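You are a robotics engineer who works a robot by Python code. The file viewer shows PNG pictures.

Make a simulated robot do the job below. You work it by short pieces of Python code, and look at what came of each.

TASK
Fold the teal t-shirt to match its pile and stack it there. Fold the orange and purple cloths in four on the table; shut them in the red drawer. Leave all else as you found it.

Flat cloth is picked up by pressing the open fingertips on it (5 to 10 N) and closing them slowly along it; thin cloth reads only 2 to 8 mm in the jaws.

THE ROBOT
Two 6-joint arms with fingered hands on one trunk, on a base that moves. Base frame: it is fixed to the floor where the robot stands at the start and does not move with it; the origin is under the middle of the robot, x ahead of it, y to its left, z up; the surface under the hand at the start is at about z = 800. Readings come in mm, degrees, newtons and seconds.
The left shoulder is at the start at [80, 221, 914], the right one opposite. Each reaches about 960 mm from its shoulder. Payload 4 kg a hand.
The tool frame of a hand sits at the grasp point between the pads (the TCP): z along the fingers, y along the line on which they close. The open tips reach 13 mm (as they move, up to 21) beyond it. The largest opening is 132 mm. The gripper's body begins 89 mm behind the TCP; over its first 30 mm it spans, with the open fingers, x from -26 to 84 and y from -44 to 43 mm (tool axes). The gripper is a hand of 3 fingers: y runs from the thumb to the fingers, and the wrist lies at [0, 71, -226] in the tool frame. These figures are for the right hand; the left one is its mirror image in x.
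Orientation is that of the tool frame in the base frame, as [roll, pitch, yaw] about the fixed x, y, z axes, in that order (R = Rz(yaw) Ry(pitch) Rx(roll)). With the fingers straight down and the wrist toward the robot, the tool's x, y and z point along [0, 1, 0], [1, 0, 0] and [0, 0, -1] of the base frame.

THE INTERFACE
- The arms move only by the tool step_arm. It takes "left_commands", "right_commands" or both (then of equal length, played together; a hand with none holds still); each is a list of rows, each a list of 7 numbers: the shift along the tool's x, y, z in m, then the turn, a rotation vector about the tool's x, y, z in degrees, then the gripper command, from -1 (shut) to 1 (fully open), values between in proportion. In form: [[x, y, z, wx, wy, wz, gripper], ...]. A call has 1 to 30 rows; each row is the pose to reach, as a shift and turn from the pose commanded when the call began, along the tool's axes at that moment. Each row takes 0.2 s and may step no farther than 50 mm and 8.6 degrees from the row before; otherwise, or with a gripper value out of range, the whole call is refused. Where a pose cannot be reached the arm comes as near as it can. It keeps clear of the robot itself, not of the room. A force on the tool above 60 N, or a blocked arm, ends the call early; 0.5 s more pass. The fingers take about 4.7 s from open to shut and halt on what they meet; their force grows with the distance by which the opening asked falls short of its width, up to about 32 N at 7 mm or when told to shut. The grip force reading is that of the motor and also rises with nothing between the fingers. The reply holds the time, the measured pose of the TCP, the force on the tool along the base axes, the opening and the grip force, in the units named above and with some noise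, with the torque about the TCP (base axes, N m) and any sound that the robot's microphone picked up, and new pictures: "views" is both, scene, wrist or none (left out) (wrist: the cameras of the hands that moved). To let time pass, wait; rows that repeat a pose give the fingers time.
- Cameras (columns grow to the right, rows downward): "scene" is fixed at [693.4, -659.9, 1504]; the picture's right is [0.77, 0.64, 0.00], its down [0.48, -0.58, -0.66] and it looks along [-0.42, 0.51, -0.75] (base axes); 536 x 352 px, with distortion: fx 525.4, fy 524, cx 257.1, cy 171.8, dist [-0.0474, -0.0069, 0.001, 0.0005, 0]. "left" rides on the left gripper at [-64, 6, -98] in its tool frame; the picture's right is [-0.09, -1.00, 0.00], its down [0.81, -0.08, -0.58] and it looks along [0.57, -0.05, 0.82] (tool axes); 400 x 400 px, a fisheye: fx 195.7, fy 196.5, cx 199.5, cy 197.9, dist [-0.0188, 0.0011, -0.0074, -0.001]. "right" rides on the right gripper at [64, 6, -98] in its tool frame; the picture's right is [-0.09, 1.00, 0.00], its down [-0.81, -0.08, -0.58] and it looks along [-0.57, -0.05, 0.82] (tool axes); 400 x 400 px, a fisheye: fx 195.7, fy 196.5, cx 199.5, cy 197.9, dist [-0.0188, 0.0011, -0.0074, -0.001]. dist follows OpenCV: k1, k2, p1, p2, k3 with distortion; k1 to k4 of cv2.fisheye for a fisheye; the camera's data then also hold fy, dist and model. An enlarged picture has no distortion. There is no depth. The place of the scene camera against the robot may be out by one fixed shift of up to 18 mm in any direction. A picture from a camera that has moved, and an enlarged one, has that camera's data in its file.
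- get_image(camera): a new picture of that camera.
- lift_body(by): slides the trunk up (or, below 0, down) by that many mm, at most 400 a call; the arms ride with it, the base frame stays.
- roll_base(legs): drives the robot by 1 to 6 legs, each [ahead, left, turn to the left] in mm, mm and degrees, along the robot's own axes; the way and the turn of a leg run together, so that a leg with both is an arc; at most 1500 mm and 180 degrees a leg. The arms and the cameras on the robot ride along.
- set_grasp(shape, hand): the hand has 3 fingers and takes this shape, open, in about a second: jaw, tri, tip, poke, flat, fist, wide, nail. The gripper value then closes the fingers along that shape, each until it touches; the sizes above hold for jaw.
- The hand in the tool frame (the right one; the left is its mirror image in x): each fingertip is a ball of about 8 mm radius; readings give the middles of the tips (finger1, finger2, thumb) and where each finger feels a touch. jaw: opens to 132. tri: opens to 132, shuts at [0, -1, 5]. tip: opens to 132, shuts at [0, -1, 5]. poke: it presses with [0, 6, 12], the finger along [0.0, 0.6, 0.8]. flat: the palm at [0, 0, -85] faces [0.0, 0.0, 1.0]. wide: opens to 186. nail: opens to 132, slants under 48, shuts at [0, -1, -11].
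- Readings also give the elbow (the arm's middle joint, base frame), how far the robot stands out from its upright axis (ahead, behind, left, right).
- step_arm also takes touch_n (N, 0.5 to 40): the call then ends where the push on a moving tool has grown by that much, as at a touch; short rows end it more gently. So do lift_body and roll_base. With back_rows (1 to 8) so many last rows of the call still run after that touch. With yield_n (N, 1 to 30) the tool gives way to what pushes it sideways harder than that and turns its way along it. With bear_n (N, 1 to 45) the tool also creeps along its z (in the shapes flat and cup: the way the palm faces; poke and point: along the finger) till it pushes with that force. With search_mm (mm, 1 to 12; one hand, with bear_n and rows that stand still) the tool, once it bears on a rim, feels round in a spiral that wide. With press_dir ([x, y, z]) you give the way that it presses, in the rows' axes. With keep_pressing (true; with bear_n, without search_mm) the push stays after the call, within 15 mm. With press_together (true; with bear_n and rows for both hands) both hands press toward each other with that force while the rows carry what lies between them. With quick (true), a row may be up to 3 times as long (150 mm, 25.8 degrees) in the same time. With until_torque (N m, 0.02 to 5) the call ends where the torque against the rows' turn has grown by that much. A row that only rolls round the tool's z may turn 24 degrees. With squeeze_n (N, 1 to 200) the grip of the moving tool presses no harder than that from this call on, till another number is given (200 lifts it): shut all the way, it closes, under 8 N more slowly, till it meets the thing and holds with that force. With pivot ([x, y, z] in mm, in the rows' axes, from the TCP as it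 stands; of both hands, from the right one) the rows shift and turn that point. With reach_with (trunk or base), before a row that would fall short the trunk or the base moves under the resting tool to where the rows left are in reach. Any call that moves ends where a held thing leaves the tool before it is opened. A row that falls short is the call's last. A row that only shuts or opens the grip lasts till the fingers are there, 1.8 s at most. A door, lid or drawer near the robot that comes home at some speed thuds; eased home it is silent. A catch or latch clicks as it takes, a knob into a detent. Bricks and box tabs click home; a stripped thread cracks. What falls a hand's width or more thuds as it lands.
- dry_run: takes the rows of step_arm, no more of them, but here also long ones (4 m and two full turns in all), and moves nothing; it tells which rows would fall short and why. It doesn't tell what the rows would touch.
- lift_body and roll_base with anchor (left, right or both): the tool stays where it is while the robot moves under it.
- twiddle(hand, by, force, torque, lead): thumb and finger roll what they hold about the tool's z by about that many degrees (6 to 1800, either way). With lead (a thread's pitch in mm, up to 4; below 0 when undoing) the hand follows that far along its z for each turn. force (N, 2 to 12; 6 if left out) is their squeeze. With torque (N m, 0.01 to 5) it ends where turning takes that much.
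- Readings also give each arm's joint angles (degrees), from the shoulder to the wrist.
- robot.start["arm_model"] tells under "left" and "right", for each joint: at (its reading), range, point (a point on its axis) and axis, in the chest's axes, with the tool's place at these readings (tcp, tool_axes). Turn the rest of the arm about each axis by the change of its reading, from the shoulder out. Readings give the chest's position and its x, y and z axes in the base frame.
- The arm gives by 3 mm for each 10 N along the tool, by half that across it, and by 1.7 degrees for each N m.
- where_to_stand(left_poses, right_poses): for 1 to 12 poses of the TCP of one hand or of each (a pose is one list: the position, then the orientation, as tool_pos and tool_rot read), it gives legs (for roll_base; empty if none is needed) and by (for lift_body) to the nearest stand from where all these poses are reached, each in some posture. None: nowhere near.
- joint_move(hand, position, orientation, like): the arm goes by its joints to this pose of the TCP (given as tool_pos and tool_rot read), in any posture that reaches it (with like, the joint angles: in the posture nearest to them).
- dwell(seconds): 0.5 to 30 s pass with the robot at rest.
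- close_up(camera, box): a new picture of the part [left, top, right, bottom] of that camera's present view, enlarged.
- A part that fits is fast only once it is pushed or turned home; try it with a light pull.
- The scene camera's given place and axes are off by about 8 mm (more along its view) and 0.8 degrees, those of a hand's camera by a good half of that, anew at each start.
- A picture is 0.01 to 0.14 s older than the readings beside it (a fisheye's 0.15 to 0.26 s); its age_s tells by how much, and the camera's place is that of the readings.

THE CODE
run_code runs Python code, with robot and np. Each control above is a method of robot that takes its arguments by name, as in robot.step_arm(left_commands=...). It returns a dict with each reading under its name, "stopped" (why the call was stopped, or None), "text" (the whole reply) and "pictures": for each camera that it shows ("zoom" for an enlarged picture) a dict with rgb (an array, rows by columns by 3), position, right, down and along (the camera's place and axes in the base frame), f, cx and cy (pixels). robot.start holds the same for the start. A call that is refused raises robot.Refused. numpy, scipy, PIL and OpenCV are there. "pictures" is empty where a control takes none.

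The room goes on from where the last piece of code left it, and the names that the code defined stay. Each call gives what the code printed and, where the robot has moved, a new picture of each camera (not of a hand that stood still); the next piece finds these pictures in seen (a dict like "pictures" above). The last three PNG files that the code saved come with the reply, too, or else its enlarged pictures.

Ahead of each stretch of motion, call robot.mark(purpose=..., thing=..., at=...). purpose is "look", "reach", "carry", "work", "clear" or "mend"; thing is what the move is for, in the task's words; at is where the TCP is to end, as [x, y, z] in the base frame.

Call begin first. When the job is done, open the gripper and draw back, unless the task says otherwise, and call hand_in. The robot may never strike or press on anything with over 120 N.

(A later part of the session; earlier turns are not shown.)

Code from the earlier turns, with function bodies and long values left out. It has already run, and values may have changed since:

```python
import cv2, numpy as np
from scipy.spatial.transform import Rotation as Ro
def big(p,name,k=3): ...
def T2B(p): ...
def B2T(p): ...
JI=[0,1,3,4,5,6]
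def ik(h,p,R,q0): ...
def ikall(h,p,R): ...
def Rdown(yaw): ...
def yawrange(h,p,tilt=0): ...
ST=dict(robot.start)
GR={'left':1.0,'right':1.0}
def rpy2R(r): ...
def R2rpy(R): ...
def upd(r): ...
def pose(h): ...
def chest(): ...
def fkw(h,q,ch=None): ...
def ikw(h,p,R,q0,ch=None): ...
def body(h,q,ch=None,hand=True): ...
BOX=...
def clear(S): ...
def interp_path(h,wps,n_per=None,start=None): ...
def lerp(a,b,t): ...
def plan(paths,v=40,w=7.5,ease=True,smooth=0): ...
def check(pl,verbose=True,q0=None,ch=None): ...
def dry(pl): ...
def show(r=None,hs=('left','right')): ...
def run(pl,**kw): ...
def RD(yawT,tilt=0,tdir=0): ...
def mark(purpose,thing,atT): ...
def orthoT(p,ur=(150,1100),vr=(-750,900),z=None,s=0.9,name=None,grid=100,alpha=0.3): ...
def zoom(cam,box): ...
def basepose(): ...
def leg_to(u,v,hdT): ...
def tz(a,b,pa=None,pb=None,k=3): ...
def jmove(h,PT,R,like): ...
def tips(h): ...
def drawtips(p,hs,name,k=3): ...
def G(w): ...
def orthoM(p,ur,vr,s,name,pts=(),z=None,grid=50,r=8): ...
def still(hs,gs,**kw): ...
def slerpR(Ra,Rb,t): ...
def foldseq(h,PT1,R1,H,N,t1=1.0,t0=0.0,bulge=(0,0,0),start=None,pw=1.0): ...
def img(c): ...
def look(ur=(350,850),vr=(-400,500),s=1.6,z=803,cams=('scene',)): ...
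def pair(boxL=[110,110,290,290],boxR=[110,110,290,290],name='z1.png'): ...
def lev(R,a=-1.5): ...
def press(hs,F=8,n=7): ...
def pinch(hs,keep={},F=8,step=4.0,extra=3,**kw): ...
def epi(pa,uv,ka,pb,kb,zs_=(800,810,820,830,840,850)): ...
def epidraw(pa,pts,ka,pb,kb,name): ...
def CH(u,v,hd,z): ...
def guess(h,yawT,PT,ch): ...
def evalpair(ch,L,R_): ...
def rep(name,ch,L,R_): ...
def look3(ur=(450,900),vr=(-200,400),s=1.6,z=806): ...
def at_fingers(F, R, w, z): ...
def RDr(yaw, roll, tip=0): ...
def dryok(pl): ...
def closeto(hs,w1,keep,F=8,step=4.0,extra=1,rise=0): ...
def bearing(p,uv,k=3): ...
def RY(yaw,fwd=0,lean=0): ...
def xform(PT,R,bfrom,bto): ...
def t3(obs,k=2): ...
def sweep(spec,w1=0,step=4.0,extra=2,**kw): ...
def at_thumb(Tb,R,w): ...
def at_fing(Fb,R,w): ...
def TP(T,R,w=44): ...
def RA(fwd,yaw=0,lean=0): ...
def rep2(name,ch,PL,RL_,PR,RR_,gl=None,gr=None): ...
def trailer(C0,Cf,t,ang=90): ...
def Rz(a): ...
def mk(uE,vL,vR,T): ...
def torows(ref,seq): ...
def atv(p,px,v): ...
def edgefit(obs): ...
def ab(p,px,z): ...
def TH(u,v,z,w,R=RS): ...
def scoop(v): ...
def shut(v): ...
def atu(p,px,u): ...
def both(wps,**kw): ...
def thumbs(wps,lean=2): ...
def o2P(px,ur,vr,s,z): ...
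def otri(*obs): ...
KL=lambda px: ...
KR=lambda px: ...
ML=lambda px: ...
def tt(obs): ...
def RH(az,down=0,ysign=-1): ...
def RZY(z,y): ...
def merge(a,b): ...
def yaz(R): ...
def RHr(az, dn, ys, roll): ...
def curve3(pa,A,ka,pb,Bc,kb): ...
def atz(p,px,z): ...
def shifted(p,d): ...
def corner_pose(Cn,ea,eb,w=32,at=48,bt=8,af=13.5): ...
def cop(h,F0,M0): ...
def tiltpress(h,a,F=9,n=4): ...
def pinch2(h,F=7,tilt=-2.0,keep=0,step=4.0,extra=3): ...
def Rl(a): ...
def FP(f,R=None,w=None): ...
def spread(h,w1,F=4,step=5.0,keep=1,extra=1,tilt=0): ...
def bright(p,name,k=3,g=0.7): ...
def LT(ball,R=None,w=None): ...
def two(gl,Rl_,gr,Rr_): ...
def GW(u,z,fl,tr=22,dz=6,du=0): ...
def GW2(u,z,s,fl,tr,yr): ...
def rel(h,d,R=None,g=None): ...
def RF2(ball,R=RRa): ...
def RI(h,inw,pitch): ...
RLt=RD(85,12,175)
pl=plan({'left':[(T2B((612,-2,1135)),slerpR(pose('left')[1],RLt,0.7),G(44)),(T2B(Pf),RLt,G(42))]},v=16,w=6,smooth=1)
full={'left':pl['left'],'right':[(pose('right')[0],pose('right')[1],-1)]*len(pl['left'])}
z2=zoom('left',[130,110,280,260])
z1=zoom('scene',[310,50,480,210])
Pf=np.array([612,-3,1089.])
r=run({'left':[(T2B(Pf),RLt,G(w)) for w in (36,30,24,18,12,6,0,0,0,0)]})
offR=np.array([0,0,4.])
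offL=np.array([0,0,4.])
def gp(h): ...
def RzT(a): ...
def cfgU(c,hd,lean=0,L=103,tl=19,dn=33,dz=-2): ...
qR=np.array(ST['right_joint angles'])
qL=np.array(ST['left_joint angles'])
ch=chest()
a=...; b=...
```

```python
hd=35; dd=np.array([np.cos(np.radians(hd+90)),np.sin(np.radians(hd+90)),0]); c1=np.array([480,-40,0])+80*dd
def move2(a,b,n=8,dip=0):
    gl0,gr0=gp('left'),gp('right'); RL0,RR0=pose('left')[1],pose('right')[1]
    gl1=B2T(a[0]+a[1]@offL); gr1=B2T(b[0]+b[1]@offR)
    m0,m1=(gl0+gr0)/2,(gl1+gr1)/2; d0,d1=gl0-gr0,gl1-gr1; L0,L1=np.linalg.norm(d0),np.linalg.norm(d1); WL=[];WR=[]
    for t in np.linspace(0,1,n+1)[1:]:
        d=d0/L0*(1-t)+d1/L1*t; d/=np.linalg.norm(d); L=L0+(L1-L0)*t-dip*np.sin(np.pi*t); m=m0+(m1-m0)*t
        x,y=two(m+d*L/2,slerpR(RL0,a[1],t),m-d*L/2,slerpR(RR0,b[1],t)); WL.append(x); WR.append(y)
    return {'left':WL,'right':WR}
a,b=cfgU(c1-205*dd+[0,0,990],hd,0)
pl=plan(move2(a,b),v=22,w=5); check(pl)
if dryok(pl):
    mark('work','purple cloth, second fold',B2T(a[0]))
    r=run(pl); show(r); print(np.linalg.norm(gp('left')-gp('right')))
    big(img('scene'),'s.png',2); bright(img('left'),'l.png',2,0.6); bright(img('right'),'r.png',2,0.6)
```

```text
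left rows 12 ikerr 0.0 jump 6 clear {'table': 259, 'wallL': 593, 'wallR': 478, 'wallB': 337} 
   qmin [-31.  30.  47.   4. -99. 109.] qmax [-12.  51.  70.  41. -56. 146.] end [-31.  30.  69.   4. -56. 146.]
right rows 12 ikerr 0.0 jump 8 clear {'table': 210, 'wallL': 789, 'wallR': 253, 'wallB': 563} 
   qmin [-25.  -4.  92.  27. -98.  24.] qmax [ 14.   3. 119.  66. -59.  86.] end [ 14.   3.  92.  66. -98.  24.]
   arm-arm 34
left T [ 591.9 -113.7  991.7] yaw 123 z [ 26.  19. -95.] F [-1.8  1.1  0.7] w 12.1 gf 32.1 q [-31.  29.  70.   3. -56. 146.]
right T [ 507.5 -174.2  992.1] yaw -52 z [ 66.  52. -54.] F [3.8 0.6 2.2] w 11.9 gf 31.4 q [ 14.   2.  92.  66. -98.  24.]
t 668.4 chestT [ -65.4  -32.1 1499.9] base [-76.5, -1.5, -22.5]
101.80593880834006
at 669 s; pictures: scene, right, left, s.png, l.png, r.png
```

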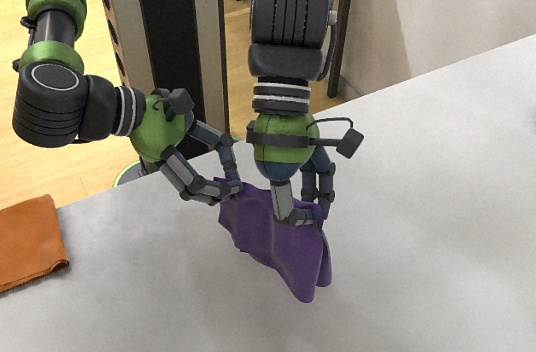

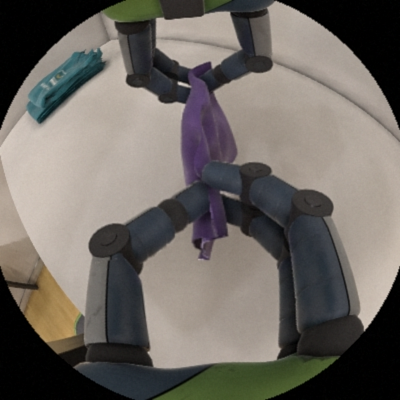

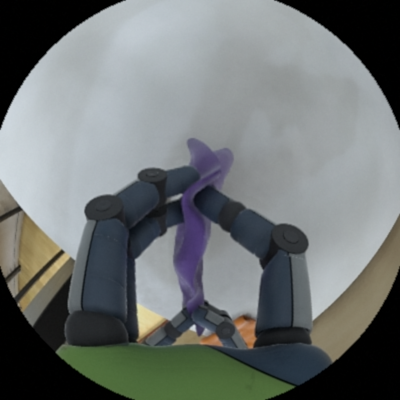

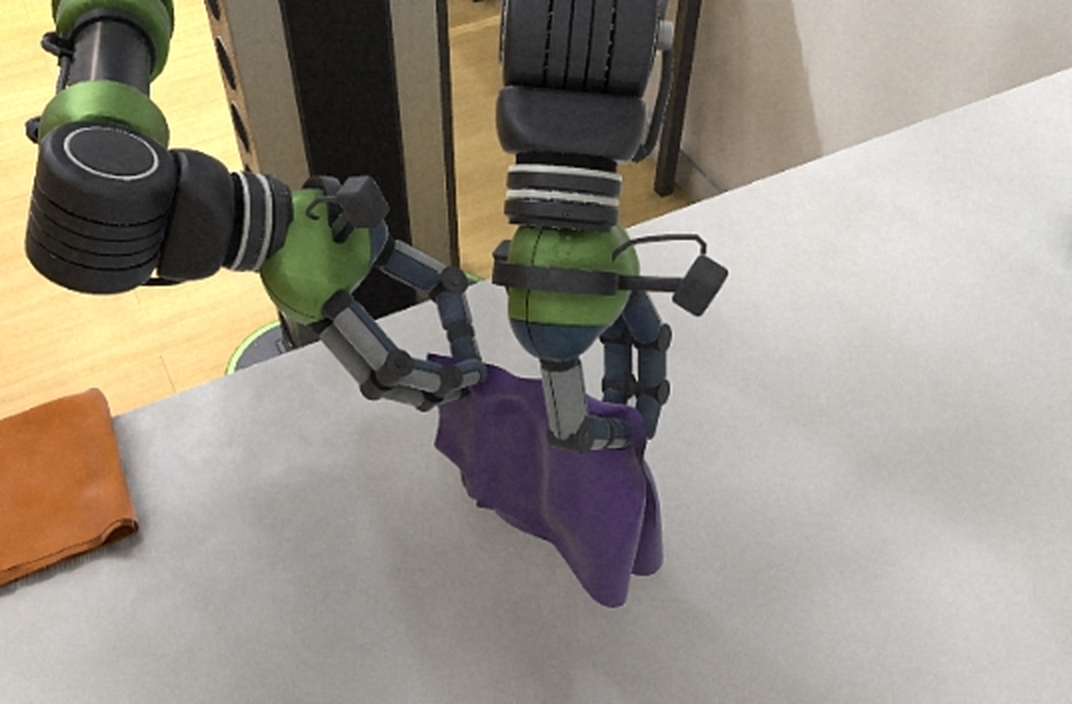

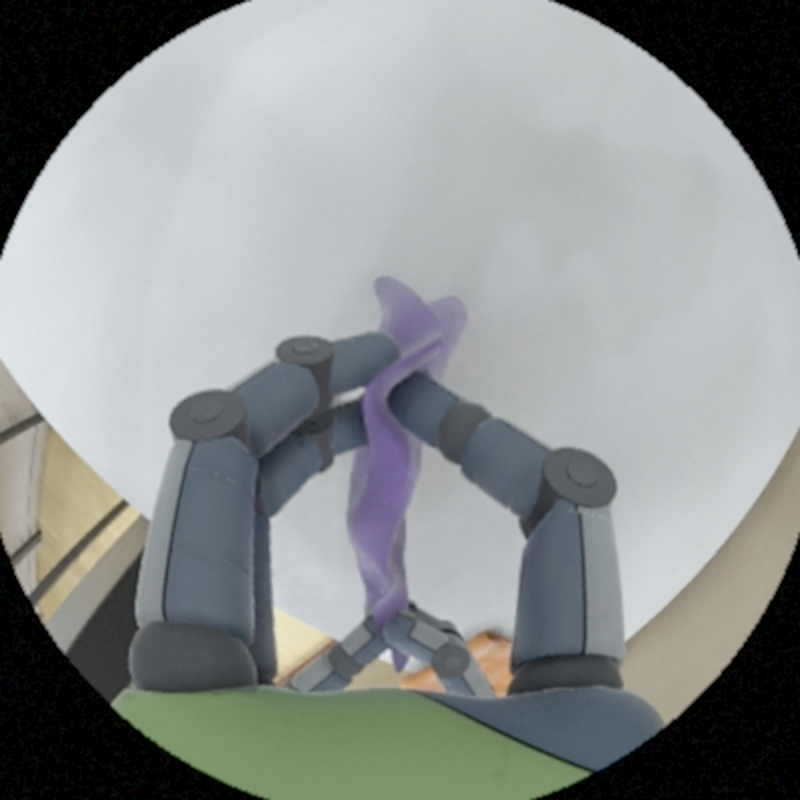

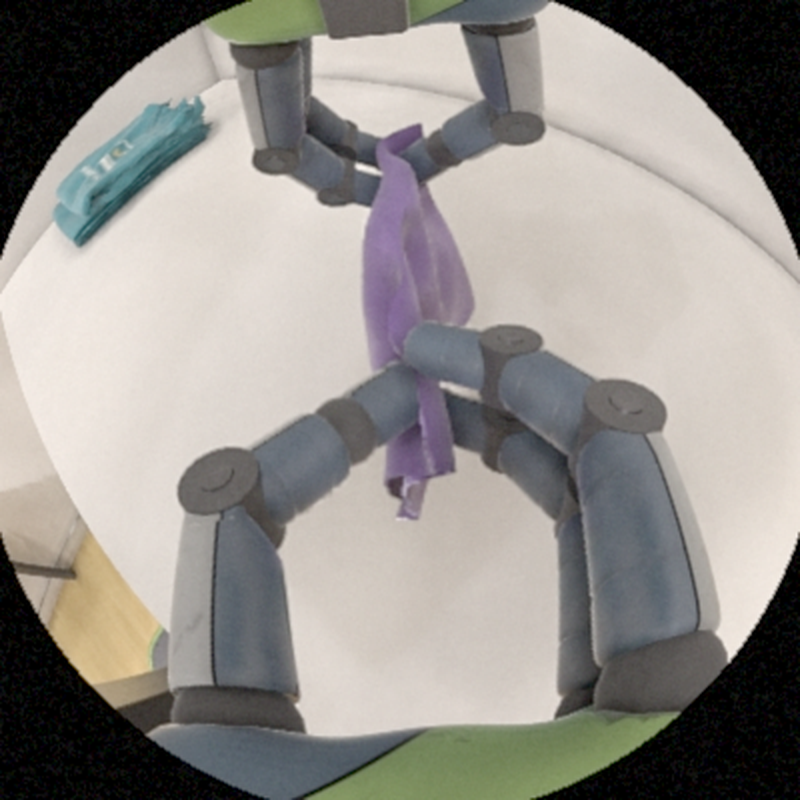

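```python
z1=zoom('scene',[205,165,345,310]); bright(z1,'z1.png',2,0.6)
z2=zoom('left',[160,120,250,210]); bright(z2,'z2.png',2,0.6)
z3=zoom('right',[160,90,260,270]); bright(z3,'z3.png',2,0.6)
s=shifted(img('scene'),(-2,-6,0)); pL=img('left')
print(tt([(s,(612,604),2),(pL,(455,300),2)]),tt([(s,(652,574),2),(pL,(383,280),2)]))
```

```text
(array([ 630., -130.,  858.]), array([1.5, 1.5])) (array([612., -85., 834.]), array([0.5, 0.5]))
at 669 s; pictures: z1.png, z2.png, z3.png
```

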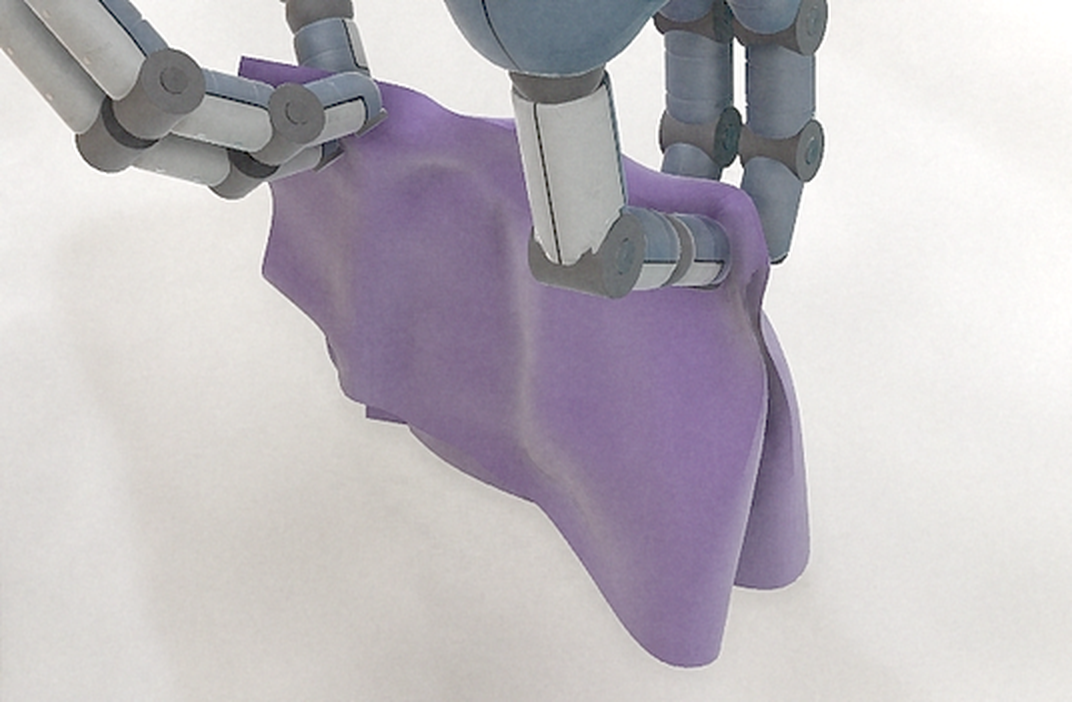

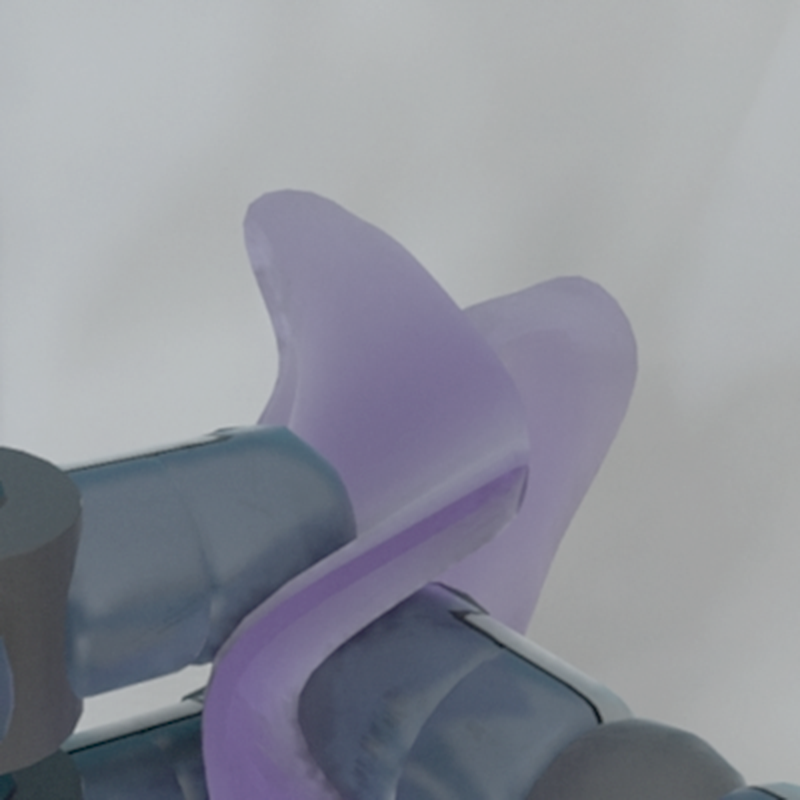

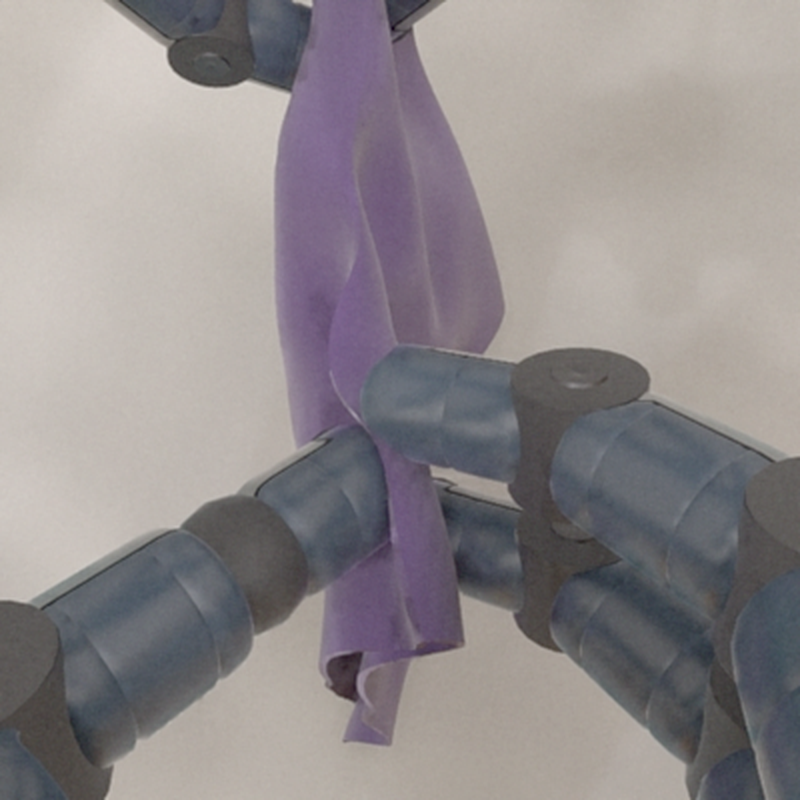

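```python
W=[cfgU(c1+s*dd+[0,0,z],hd,ln) for s,z,ln in ((-192,964,0),(-125,946,4),(-75,926,10),(-20,872,18),(22,832,24),(36,823,25))]
pl=plan({'left':[w[0] for w in W],'right':[w[1] for w in W]},v=20,w=5,smooth=1); check(pl)
if dryok(pl):
    mark('work','purple cloth, lay down folded in four',B2T(W[-1][0][0]))
    r=run(pl); show(r); print(B2T(tips('left')),B2T(tips('right')))
    z1=zoom('scene',[170,100,400,290]); bright(z1,'z1.png',2,0.6); bright(img('left'),'l.png',2,0.6); bright(img('right'),'r.png',2,0.6)
```

```text
left rows 17 ikerr 0.0 jump 10 clear {'table': 81, 'wallL': 562, 'wallR': 481, 'wallB': 422} 
   qmin [-31.  -9.  69.   4. -55.  74.] qmax [ -4.  29.  91.  74. -33. 146.] end [ -4.  -9.  82.  74. -35.  74.]
right rows 17 ikerr 0.0 jump 5 clear {'table': 39, 'wallL': 768, 'wallR': 257, 'wallB': 565} 
   qmin [-35. -14.  82.  47. -97.  19.] qmax [ 13.   2.  97.  65. -37.  25.] end [-35. -12.  82.  47. -37.  25.]
   arm-arm 36
left T [454.2  85.3 823.9] yaw 123 z [ 50. -15. -85.] F [-3.8  2.3  0.4] w 12.1 gf 31.3 q [ -4.  -9.  82.  74. -36.  73.]
right T [367.8  24.9 825.9] yaw -51 z [ 79.  33. -51.] F [4.1 0.1 3. ] w 11.7 gf 31.9 q [-35. -12.  82.  47. -37.  24.]
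t 673.0 chestT [ -67.5  -30.6 1499.9] base [-76.5, -1.5, -22.5]
[[459.7  98.6 822.7]
 [442.7  83.6 815.1]
 [456.2  82.  826.9]] [[374.9  28.4 836.5]
 [370.9  12.2 818.9]
 [364.6  27.4 824.7]]
at 673 s; pictures: scene, right, left, z1.png, l.png, r.png
```

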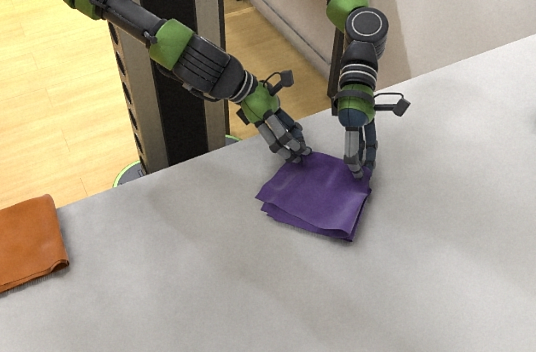

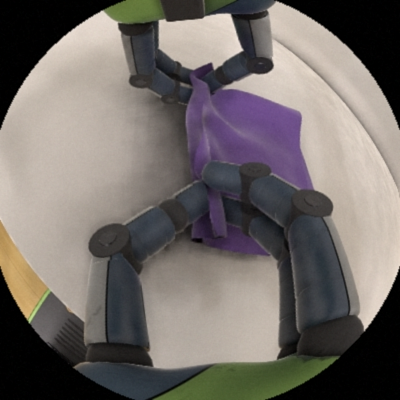

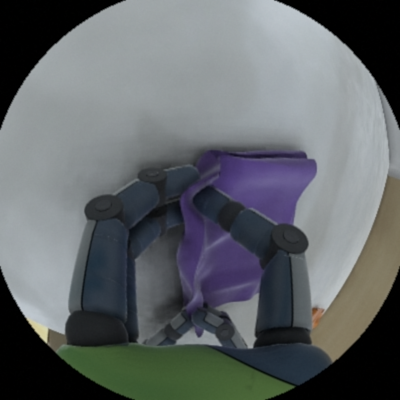

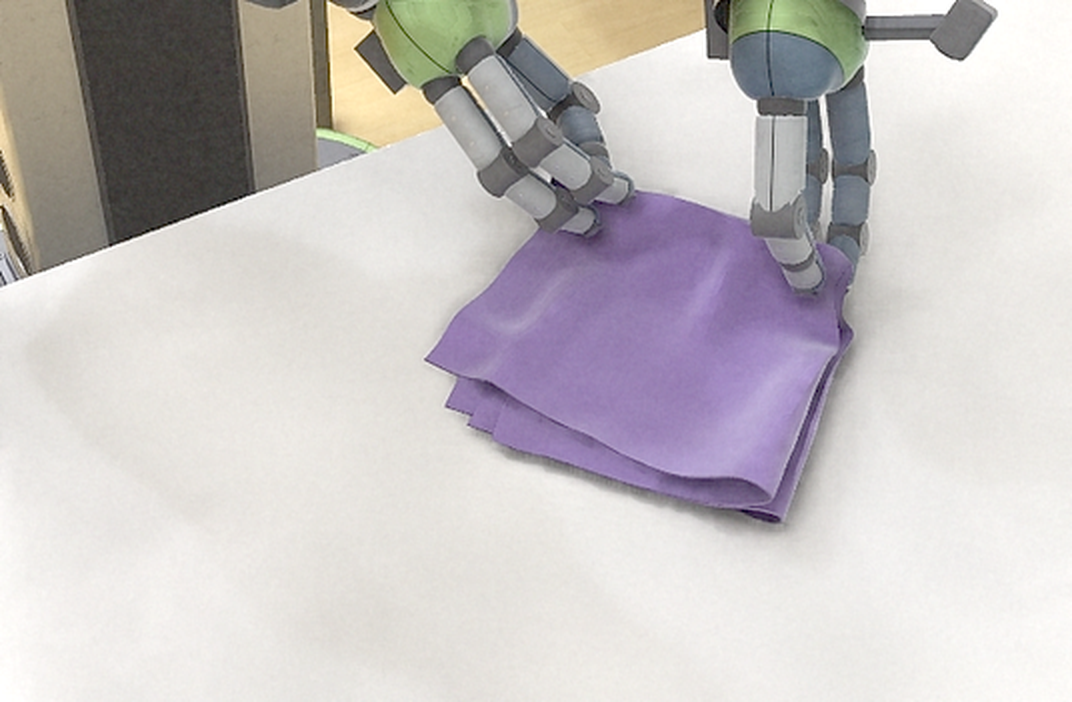

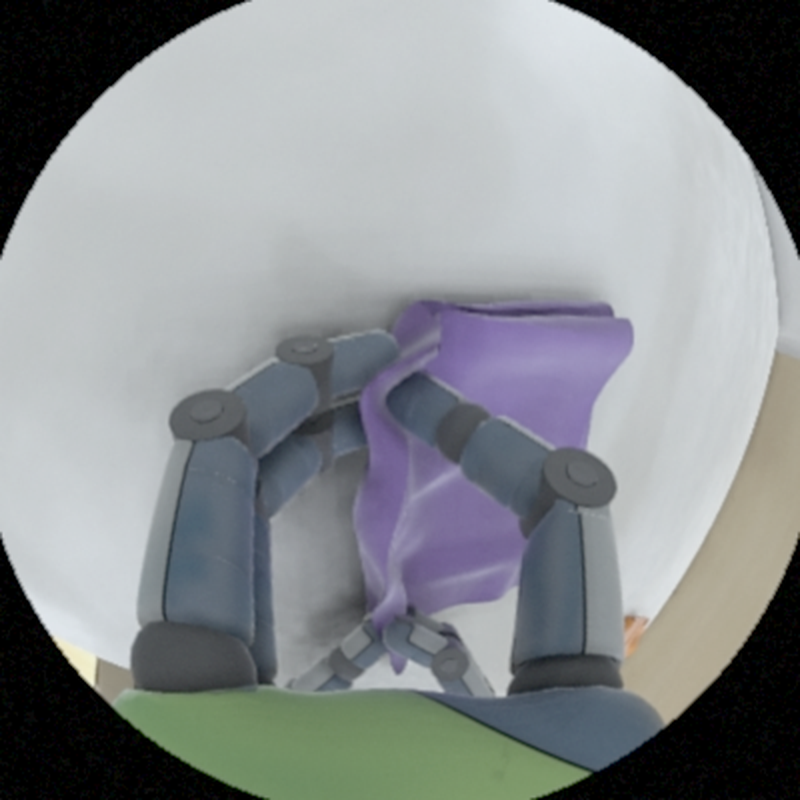

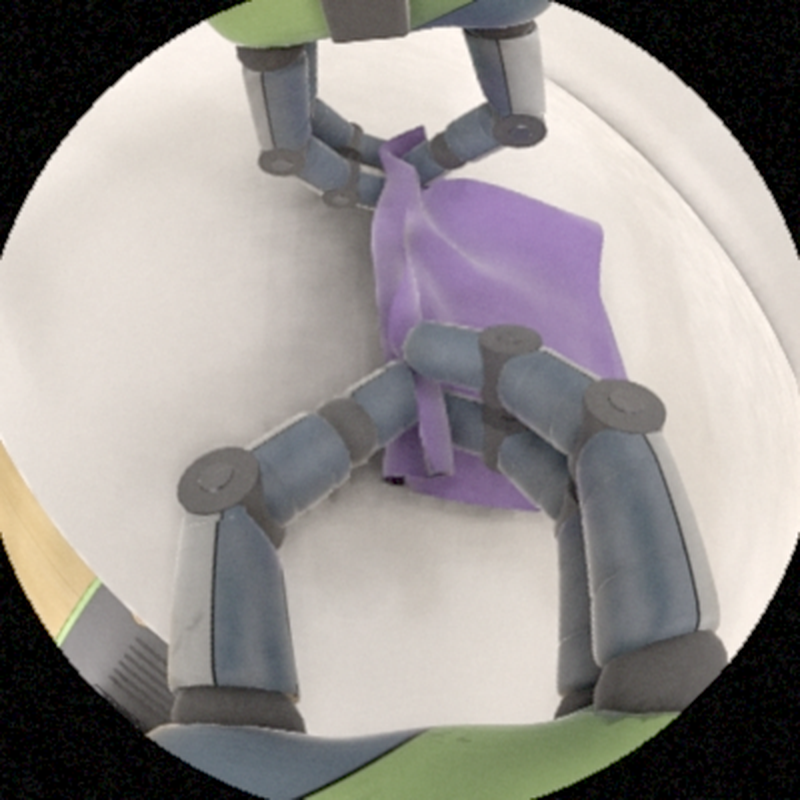

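```python
P0={h:pose(h) for h in ('left','right')}; pl={}
for h in P0:
    p,R=P0[h]; seq=[]
    for t in (.17,.33,.5,.67,.83,1,1):
        seq.append((p+T2B(dd*15*t+[0,0,6.5*t]),R,G(12+32*t)))
    for k,(s,z) in enumerate(((19,14),(24,34),(28,64),(30,90),(30,104))):
        seq.append((p+T2B(dd*s+[0,0,z]),R,G(44)))
    pl[h]=seq
mark('clear','purple cloth',B2T(pl['left'][-1][0]))
if dryok(pl):
    r=run(pl); show(r)
    z1=zoom('scene',[220,120,400,270]); bright(z1,'z1.png',2,0.6)
    s=shifted(img('scene'),(-2,-6,0)); orthoT(s,ur=(300,620),vr=(-160,200),z=806,s=2.4,name='o1.png',grid=50,alpha=0.2)
    bright(img('left'),'l.png',2,0.6)
```

```text
left T [437.3 109.8 927.5] yaw 123 z [ 50. -15. -85.] F [-3.9  2.6  1. ] w 43.8 gf 0.1 q [  1. -15. 106.  58. -47.  94.]
right T [350.7  49.4 929.3] yaw -51 z [ 79.  33. -51.] F [3.7 0.  2.8] w 43.6 gf 0.1 q [-41. -17. 104.  31. -47.  48.]
t 676.7 chestT [ -67.9  -30.5 1499.9] base [-76.5, -1.5, -22.5]
at 677 s; pictures: scene, right, left, z1.png, o1.png, l.png
```

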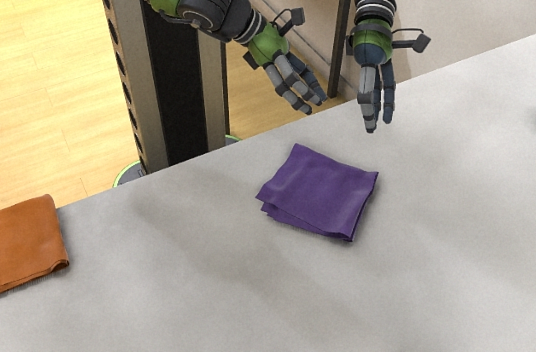

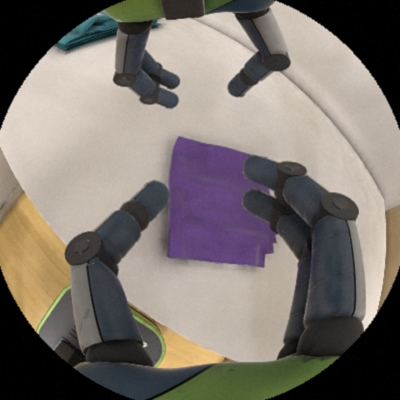

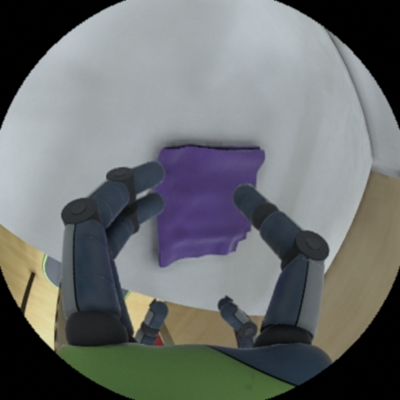

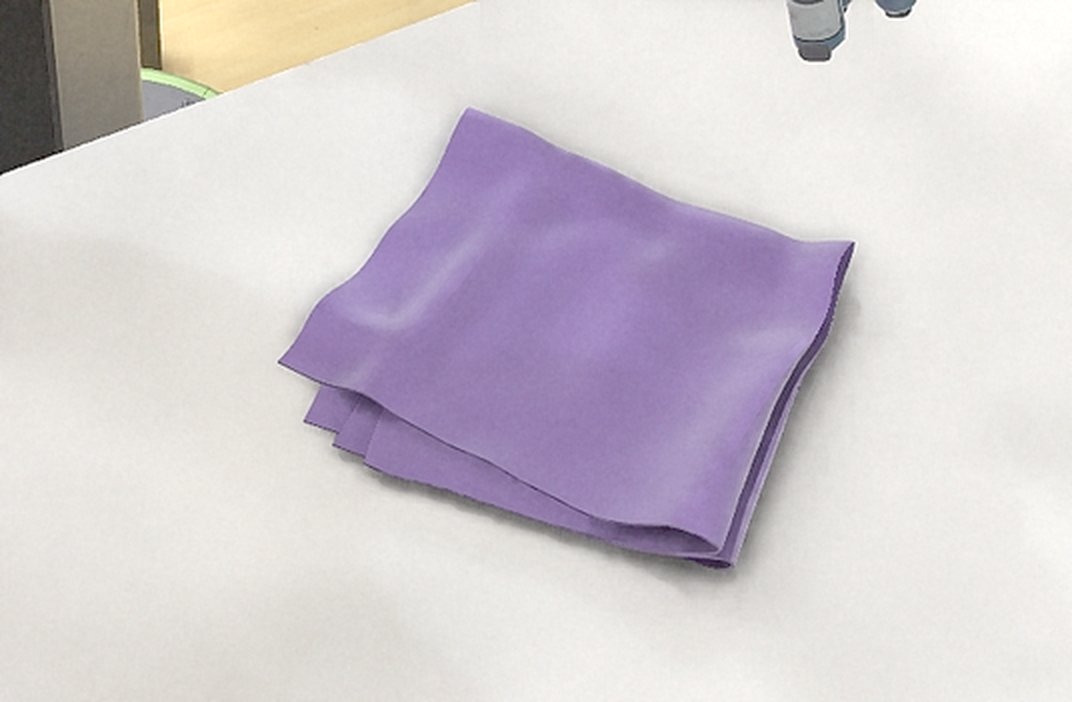

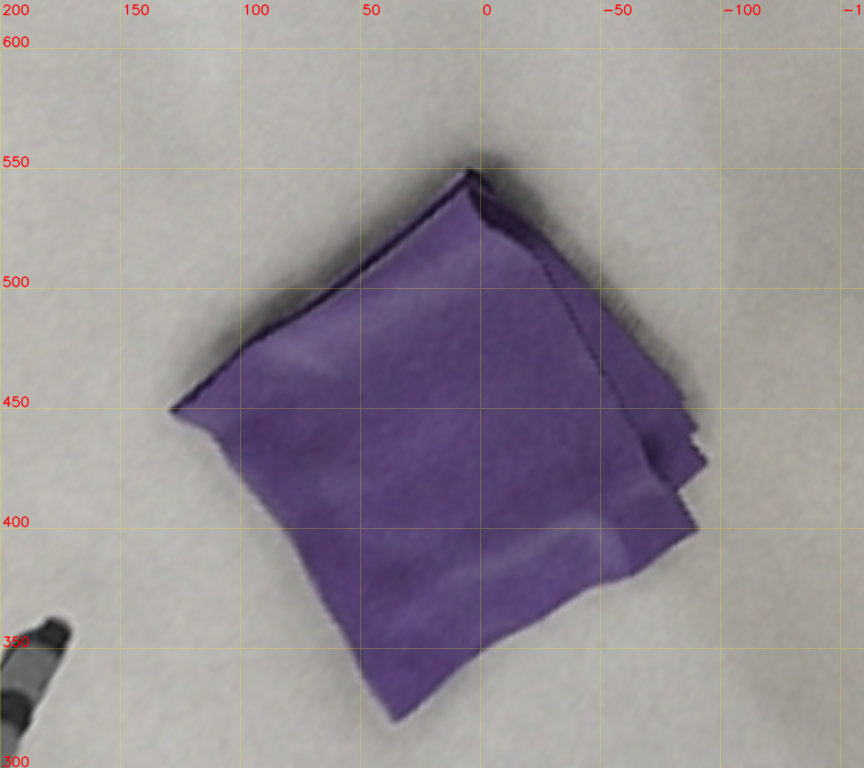

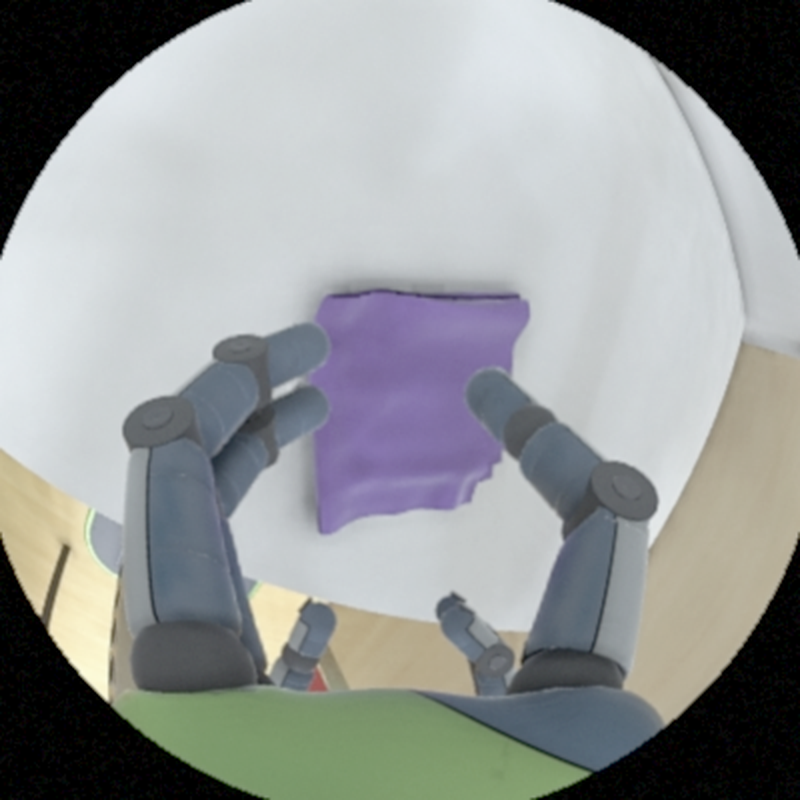

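```python
print(BOX)
print({k:v for k,v in ST.items() if 'stand' in k or 'ahead' in k})
def P6(P,R): return [float(x) for x in T2B(P)]+[float(x) for x in Ro.from_matrix(R).as_euler('xyz',degrees=True)]
for h in ('right','left'):
  for nm,ps in (('scoop+lay',[P6((255,-305,806),RA(76)),P6((150,-305,760),RA(45)),P6((60,-305,700),RA(20))]),
              ('both',[P6((255,-305,806),RA(76)),P6((60,-305,700),RA(20)),P6((255,-480,806),RA(76)),P6((60,-480,700),RA(20))]),
              ('handle',[P6((226,-402,712),RA(70)),P6((-50,-402,712),RA(40))])):
    r=robot.where_to_stand(**{h+'_poses':ps}); print(h,nm,r['text'][:300].replace('\n',' '))
big(img('right'),'r.png',2)
```

```text
{'table': ([263, -665, 750], [1060, 830, 800]), 'wallL': ([-900, 822, 0], [1100, 1000, 2500]), 'wallR': ([-560, -800, 0], [1100, -665, 2500]), 'wallB': ([1060, -800, 0], [1200, 1000, 2500])}
{'stands out': [540.0, 290.0, 290.0, 340.0]}
right scoop+lay legs: [[0.0, -75.0, 0.0]] by: 0.0
right both legs: [[0.0, 75.0, 0.0]] by: -100.0
right handle legs: [[-75.0, -150.0, 0.0]] by: -100.0
left scoop+lay legs: [[-75.0, 0.0, 0.0]] by: -300.0
left both legs: [[75.0, -300.0, 0.0]] by: -100.0
left handle legs: [[-75.0, -300.0, 0.0], [0.0, 0.0, -30.0]] by: -200.0
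at 677 s; pictures: scene, r.png
```

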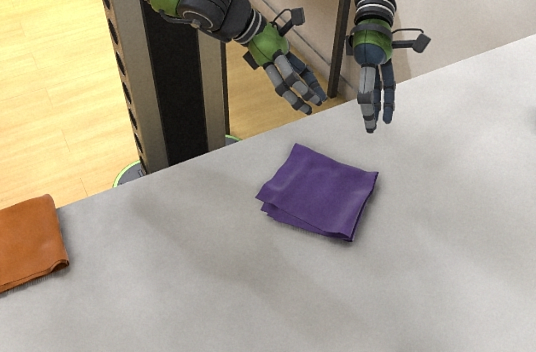

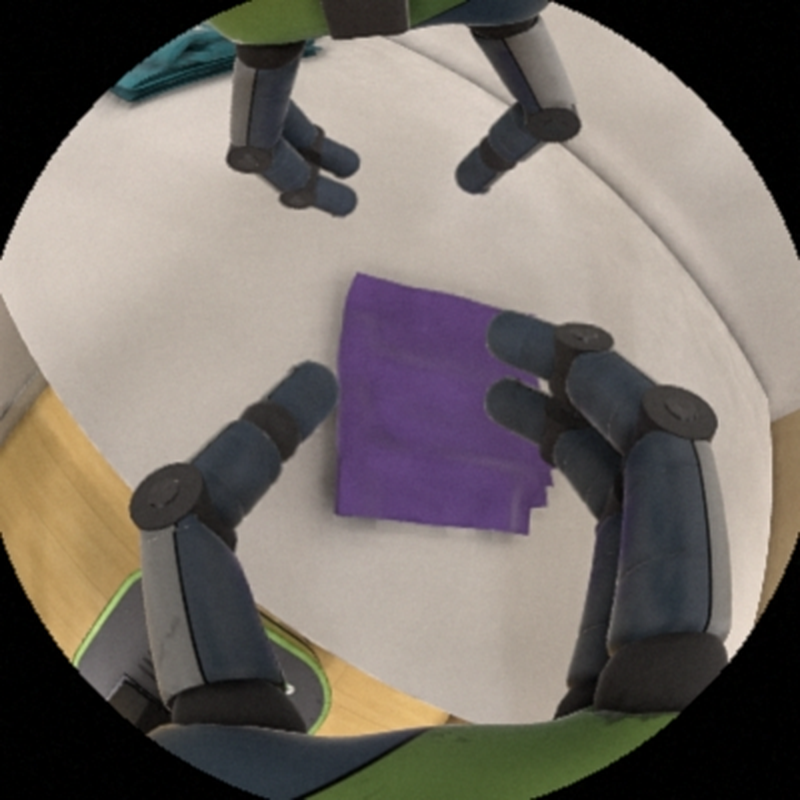

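```python
def dense(wps,v=40,w=10):
    out=[wps[0]]
    for a,b in zip(wps[:-1],wps[1:]):
        n=int(np.ceil(max(np.linalg.norm(np.array(b[0])-a[0])/v,np.degrees(Ro.from_matrix(a[1].T@b[1]).magnitude())/w)))
        for k in range(1,n+1): out.append((np.array(a[0])+(np.array(b[0])-a[0])*k/n,slerpR(a[1],b[1],k/n)))
    return out
def ikpath(h,wps,ch,q0=None,name=''):
    q=np.array([0,-5,0,95,40,-70,40.]) if q0 is None else q0; Q=[];E=0;cl={}
    for P,R in dense([(np.array(a[0],float),a[1]) for a in wps]):
        q,e=ikw(h,T2B(P),R,q,ch); Q.append(q); E=max(E,e)
        for k,x in clear(body(h,q,ch,hand=False)).items(): cl[k]=min(cl.get(k,1e9),x)
    Q=np.array(Q); print(name,h,'err',round(E),'min',Q.min(0)[JI].round(),'max',Q.max(0)[JI].round(),'tab',cl['table'],'wR',cl['wallR']); return Q
for bp in ((-40,20,-60,1380),(-60,0,-45,1380),(-20,40,-75,1380),(-60,-30,-60,1380),(-100,0,-50,1330)):
    ch=CH(*bp); print(bp)
    for v in (-305,-480):
        ikpath('right',[((200,v,806),RA(76)),((265,v,806),RA(76)),((170,v,770),RA(50)),((40,v,700),RA(20))],ch,name=f'  lay{v}')
    ikpath('right',[((170,-402,740),RA(55)),((226,-402,712),RA(55)),((-80,-402,712),RA(55))],ch,name='  handle')
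```

```text
(-40, 20, -60, 1380)
  lay-305 right err 0 min [ -30.  -20.   95.  -11. -101.  -48.] max [-22. -12. 105.  26. -53. -32.] tab 74 wR 294
  lay-480 right err 0 min [ -8.   0.  76. -16. -96. -68.] max [ -1.   6.  87.  33. -62. -54.] tab 74 wR 119
  handle right err 0 min [ -18.  -18.   78.   11.  -80. -101.] max [ 38.   0.  95.  15. -67. -45.] tab 89 wR 197
(-60, 0, -45, 1380)
  lay-305 right err 0 min [ -22.  -28.  102.   -9. -100.  -41.] max [-14. -20. 111.  23. -49. -25.] tab 74 wR 295
  lay-480 right err 0 min [  5.  -9.  87. -16. -97. -68.] max [ 14.  -4.  97.  33. -63. -53.] tab 74 wR 119
  handle right err 0 min [  -7.  -26.   87.   10.  -80. -112.] max [ 64.  -9. 100.  15. -67. -41.] tab 89 wR 197
(-20, 40, -75, 1380)
  lay-305 right err 0 min [ -37.  -11.   88.  -13. -100.  -55.] max [-30.  -4.  98.  29. -57. -40.] tab 74 wR 294
  lay-480 right err 0 min [-20.  11.  61. -17. -92. -71.] max [-14.  17.  74.  34. -60. -57.] tab 74 wR 119
  handle right err 0 min [-29.  -9.  66.  12. -80. -95.] max [ 17.  10.  87.  15. -66. -50.] tab 89 wR 197
(-60, -30, -60, 1380)
  lay-305 right err 0 min [ -41.  -21.   96.   -7. -102.  -33.] max [-35. -12. 106.  19. -50. -21.] tab 74 wR 295
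  lay-480 right err 0 min [-15.  -5.  81. -15. -98. -61.] max [ -8.   2.  92.  31. -59. -47.] tab 74 wR 119
  handle right err 0 min [-27. -25.  81.   9. -76. -98.] max [ 34.  -2. 100.  15. -66. -36.] tab 89 wR 197
(-100, 0, -50, 1330)
  lay-305 right err 0 min [ -30.  -21.  104.   -8. -111.  -30.] max [-25. -12. 114.  17. -58. -21.] tab 74 wR 295
  lay-480 right err 0 min [  -5.   -4.   89.  -15. -106.  -57.] max [  2.   2.  99.  29. -67. -46.] tab 74 wR 119
  handle right err 0 min [-16. -27.  90.   9. -84. -93.] max [ 42.  -3. 110.  15. -75. -35.] tab 89 wR 197
at 677 s; pictures: none, as the robot has not moved
```

```python
Rs0=lev(RD(-140,0,0),-0.5); ws=60
def RS(a): return lev(RD(-140+a,0,0),-0.5)
sl=[((431,16,814),RS(0)),((390,-110,814),RS(30)),((345,-235,814),RS(54.5)),((302,-292,814),RS(54.5))]
ikpath('right',sl,chest(),np.array(ST['right_joint angles']),'slide')
RLp=RD(110,15,0)
pl=plan({'right':[(T2B((400,15,915)),slerpR(pose('right')[1],Rs0,0.6),G(ws)),(T2B((431,16,865)),Rs0,G(ws)),(T2B((431,16,826)),Rs0,G(ws))],
         'left':[(T2B((450,190,980)),slerpR(pose('left')[1],RLp,0.6),None),(T2B((450,240,1010)),RLp,None),(T2B((450,250,1020)),RLp,None)]},v=24,w=7,smooth=1)
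check(pl); print(dryok(pl))
test={'right':pl['right']+[(T2B(P),R,G(ws)) for P,R in dense([(np.array(a[0],float),a[1]) for a in sl])]}
test['left']=pl['left']+[pl['left'][-1]]*(len(test['right'])-len(pl['left']))
print(dryok(test))
```

```text
slide right err 0 min [-31.  -8.  70.   9. -99.  66.] max [ 21.   9.  91.  40. -41. 167.] tab 88 wR 239
right rows 20 ikerr 0.0 jump 8 clear {'table': 100, 'wallL': 744, 'wallR': 299, 'wallB': 563} 
   qmin [-42. -17.  73.   7. -50.  51.] qmax [-31.   9. 104.  30. -43. 168.] end [-31.   9.  73.   8. -43. 167.]
left rows 20 ikerr 0.0 jump 3 clear {'table': 187, 'wallL': 440, 'wallR': 747, 'wallB': 553} 
   qmin [  2. -15. 106.  45. -96.  94.] qmax [ 19.   2. 112.  57. -48.  98.] end [ 19.   2. 112.  45. -96.  98.]
   arm-arm 40
True
True
at 677 s; pictures: scene
```

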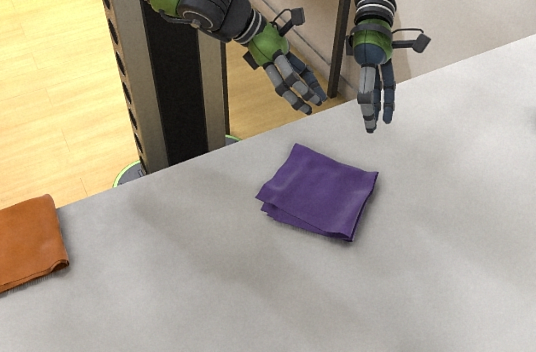

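```python
def RS(a): return lev(RD(-115+a,0,0),-0.5)
Rs0=RS(0)
sl=[((431,16,814),RS(0)),((390,-110,814),RS(30)),((345,-235,814),RS(54.5)),((302,-292,814),RS(54.5))]
ikpath('right',sl,chest(),np.array(ST['right_joint angles']),'slide')
pl=plan({'right':[(T2B((400,20,915)),slerpR(pose('right')[1],Rs0,0.6),G(ws)),(T2B((431,16,865)),Rs0,G(ws)),(T2B((431,16,822)),Rs0,G(ws))],
         'left':[(T2B((450,190,980)),slerpR(pose('left')[1],RLp,0.6),None),(T2B((450,240,1010)),RLp,None),(T2B((450,250,1020)),RLp,None)]},v=24,w=7,smooth=1)
test={'right':pl['right']+[(T2B(P),R,G(ws)) for P,R in dense([(np.array(a[0],float),a[1]) for a in sl])]}
test['left']=pl['left']+[pl['left'][-1]]*(len(test['right'])-len(pl['left']))
if dryok(test):
    mark('reach','purple cloth, folded',(431,16,818))
    r=run(pl); F0=np.array(ST['right_ft_force']); M0=np.array(ST['right_moment'])
    r=press(['right'],4,6); show(r,('right',)); print(cop('right',F0,M0),B2T(tips('right')),ST.get('right_touch'))
    z1=zoom('scene',[220,120,400,270]); bright(z1,'z1.png',2,0.6); bright(img('right'),'r.png',2,0.6)
```

```text
slide right err 0 min [ -27.   -5.   68.   28. -111.   47.] max [ 18.  12.  87.  40. -50. 129.] tab 88 wR 248
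right T [430.7  15.8 817.1] yaw -115 z [  -1.   -1. -100.] F [ 0.  -0.1  3.8] w 59.8 gf 0.1 q [-28.  11.  70.  30. -51. 130.]
t 682.5 chestT [ -66.8  -29.8 1500. ] base [-76.5, -1.5, -22.5]
[  3.2 -47.5  20.4] [[425.5 -23.4 812.9]
 [402.8 -13.4 812.6]
 [446.9  51.1 812.8]] [None, [-16.5, 14.8, 14.5], None]
at 683 s; pictures: scene, right, left, z1.png, r.png
```

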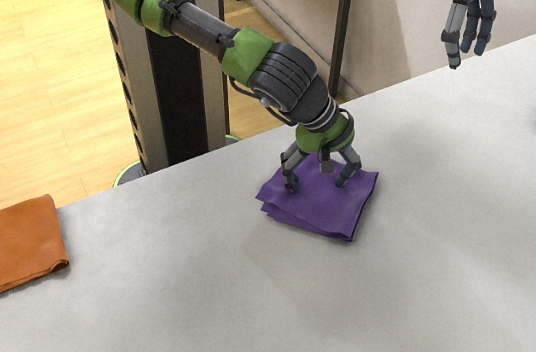

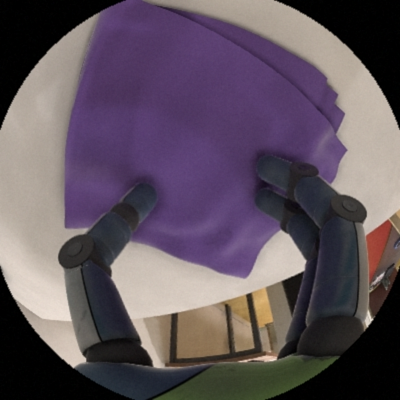

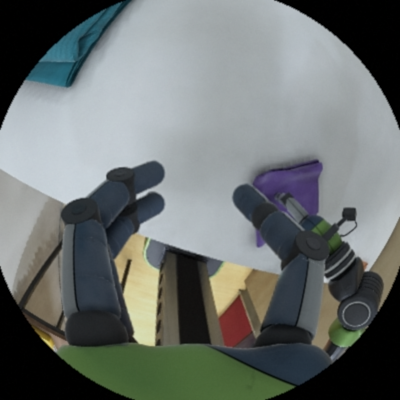

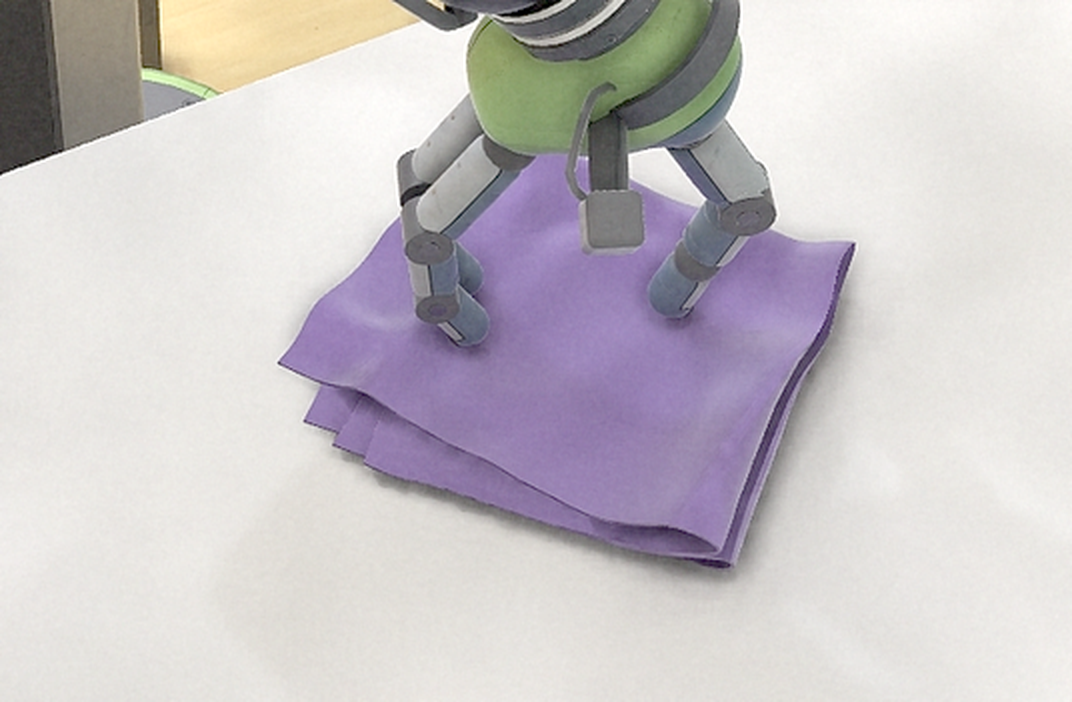

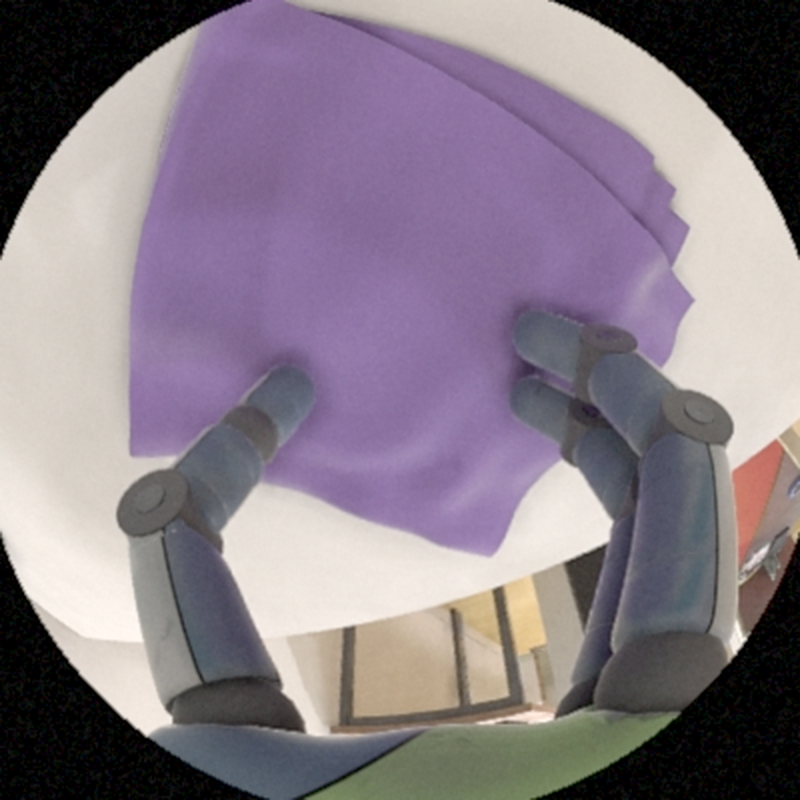

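```python
def RS(a): return lev(RD(-115+a,0,0),-1.6)
z0=B2T(pose('right')[0])[2]
pl=plan({'right':[(T2B((430,14,z0)),RS(0),None),(T2B((392,-110,z0)),RS(30),None),(T2B((355,-225,z0)),RS(54.5),None)]},v=20,w=5)
pl['right']=[(pose('right')[0],RS(0),GR['right'])]+pl['right']
mark('carry','purple cloth, folded',(302,-292,817))
r=run(pl,bear_n=4.5); show(r,('right',)); print(cop('right',F0,M0),B2T(tips('right')))
s=shifted(img('scene'),(-2,-6,0)); orthoT(s,ur=(200,500),vr=(-480,-100),z=806,s=2.4,name='o1.png',grid=50,alpha=0.2)
orthoT(img('right'),ur=(200,500),vr=(-480,-100),z=808,s=2.4,name='o2.png',grid=50,alpha=0.2)
```

```text
right T [ 354.3 -225.6  817.7] yaw -60 z [   1.   -2. -100.] F [0.1 1.  4.6] w 60.3 gf 0.0 q [   5.    0.   83.   32. -105.   58.]
t 686.3 chestT [ -66.8  -30.2 1499.9] base [-76.5, -1.5, -22.5]
[  4.   -2.3 -47.8] [[ 383.5 -252.4  814. ]
 [ 362.2 -265.3  813.6]
 [ 334.8 -192.   812.9]]
at 686 s; pictures: scene, right, o1.png, o2.png
```

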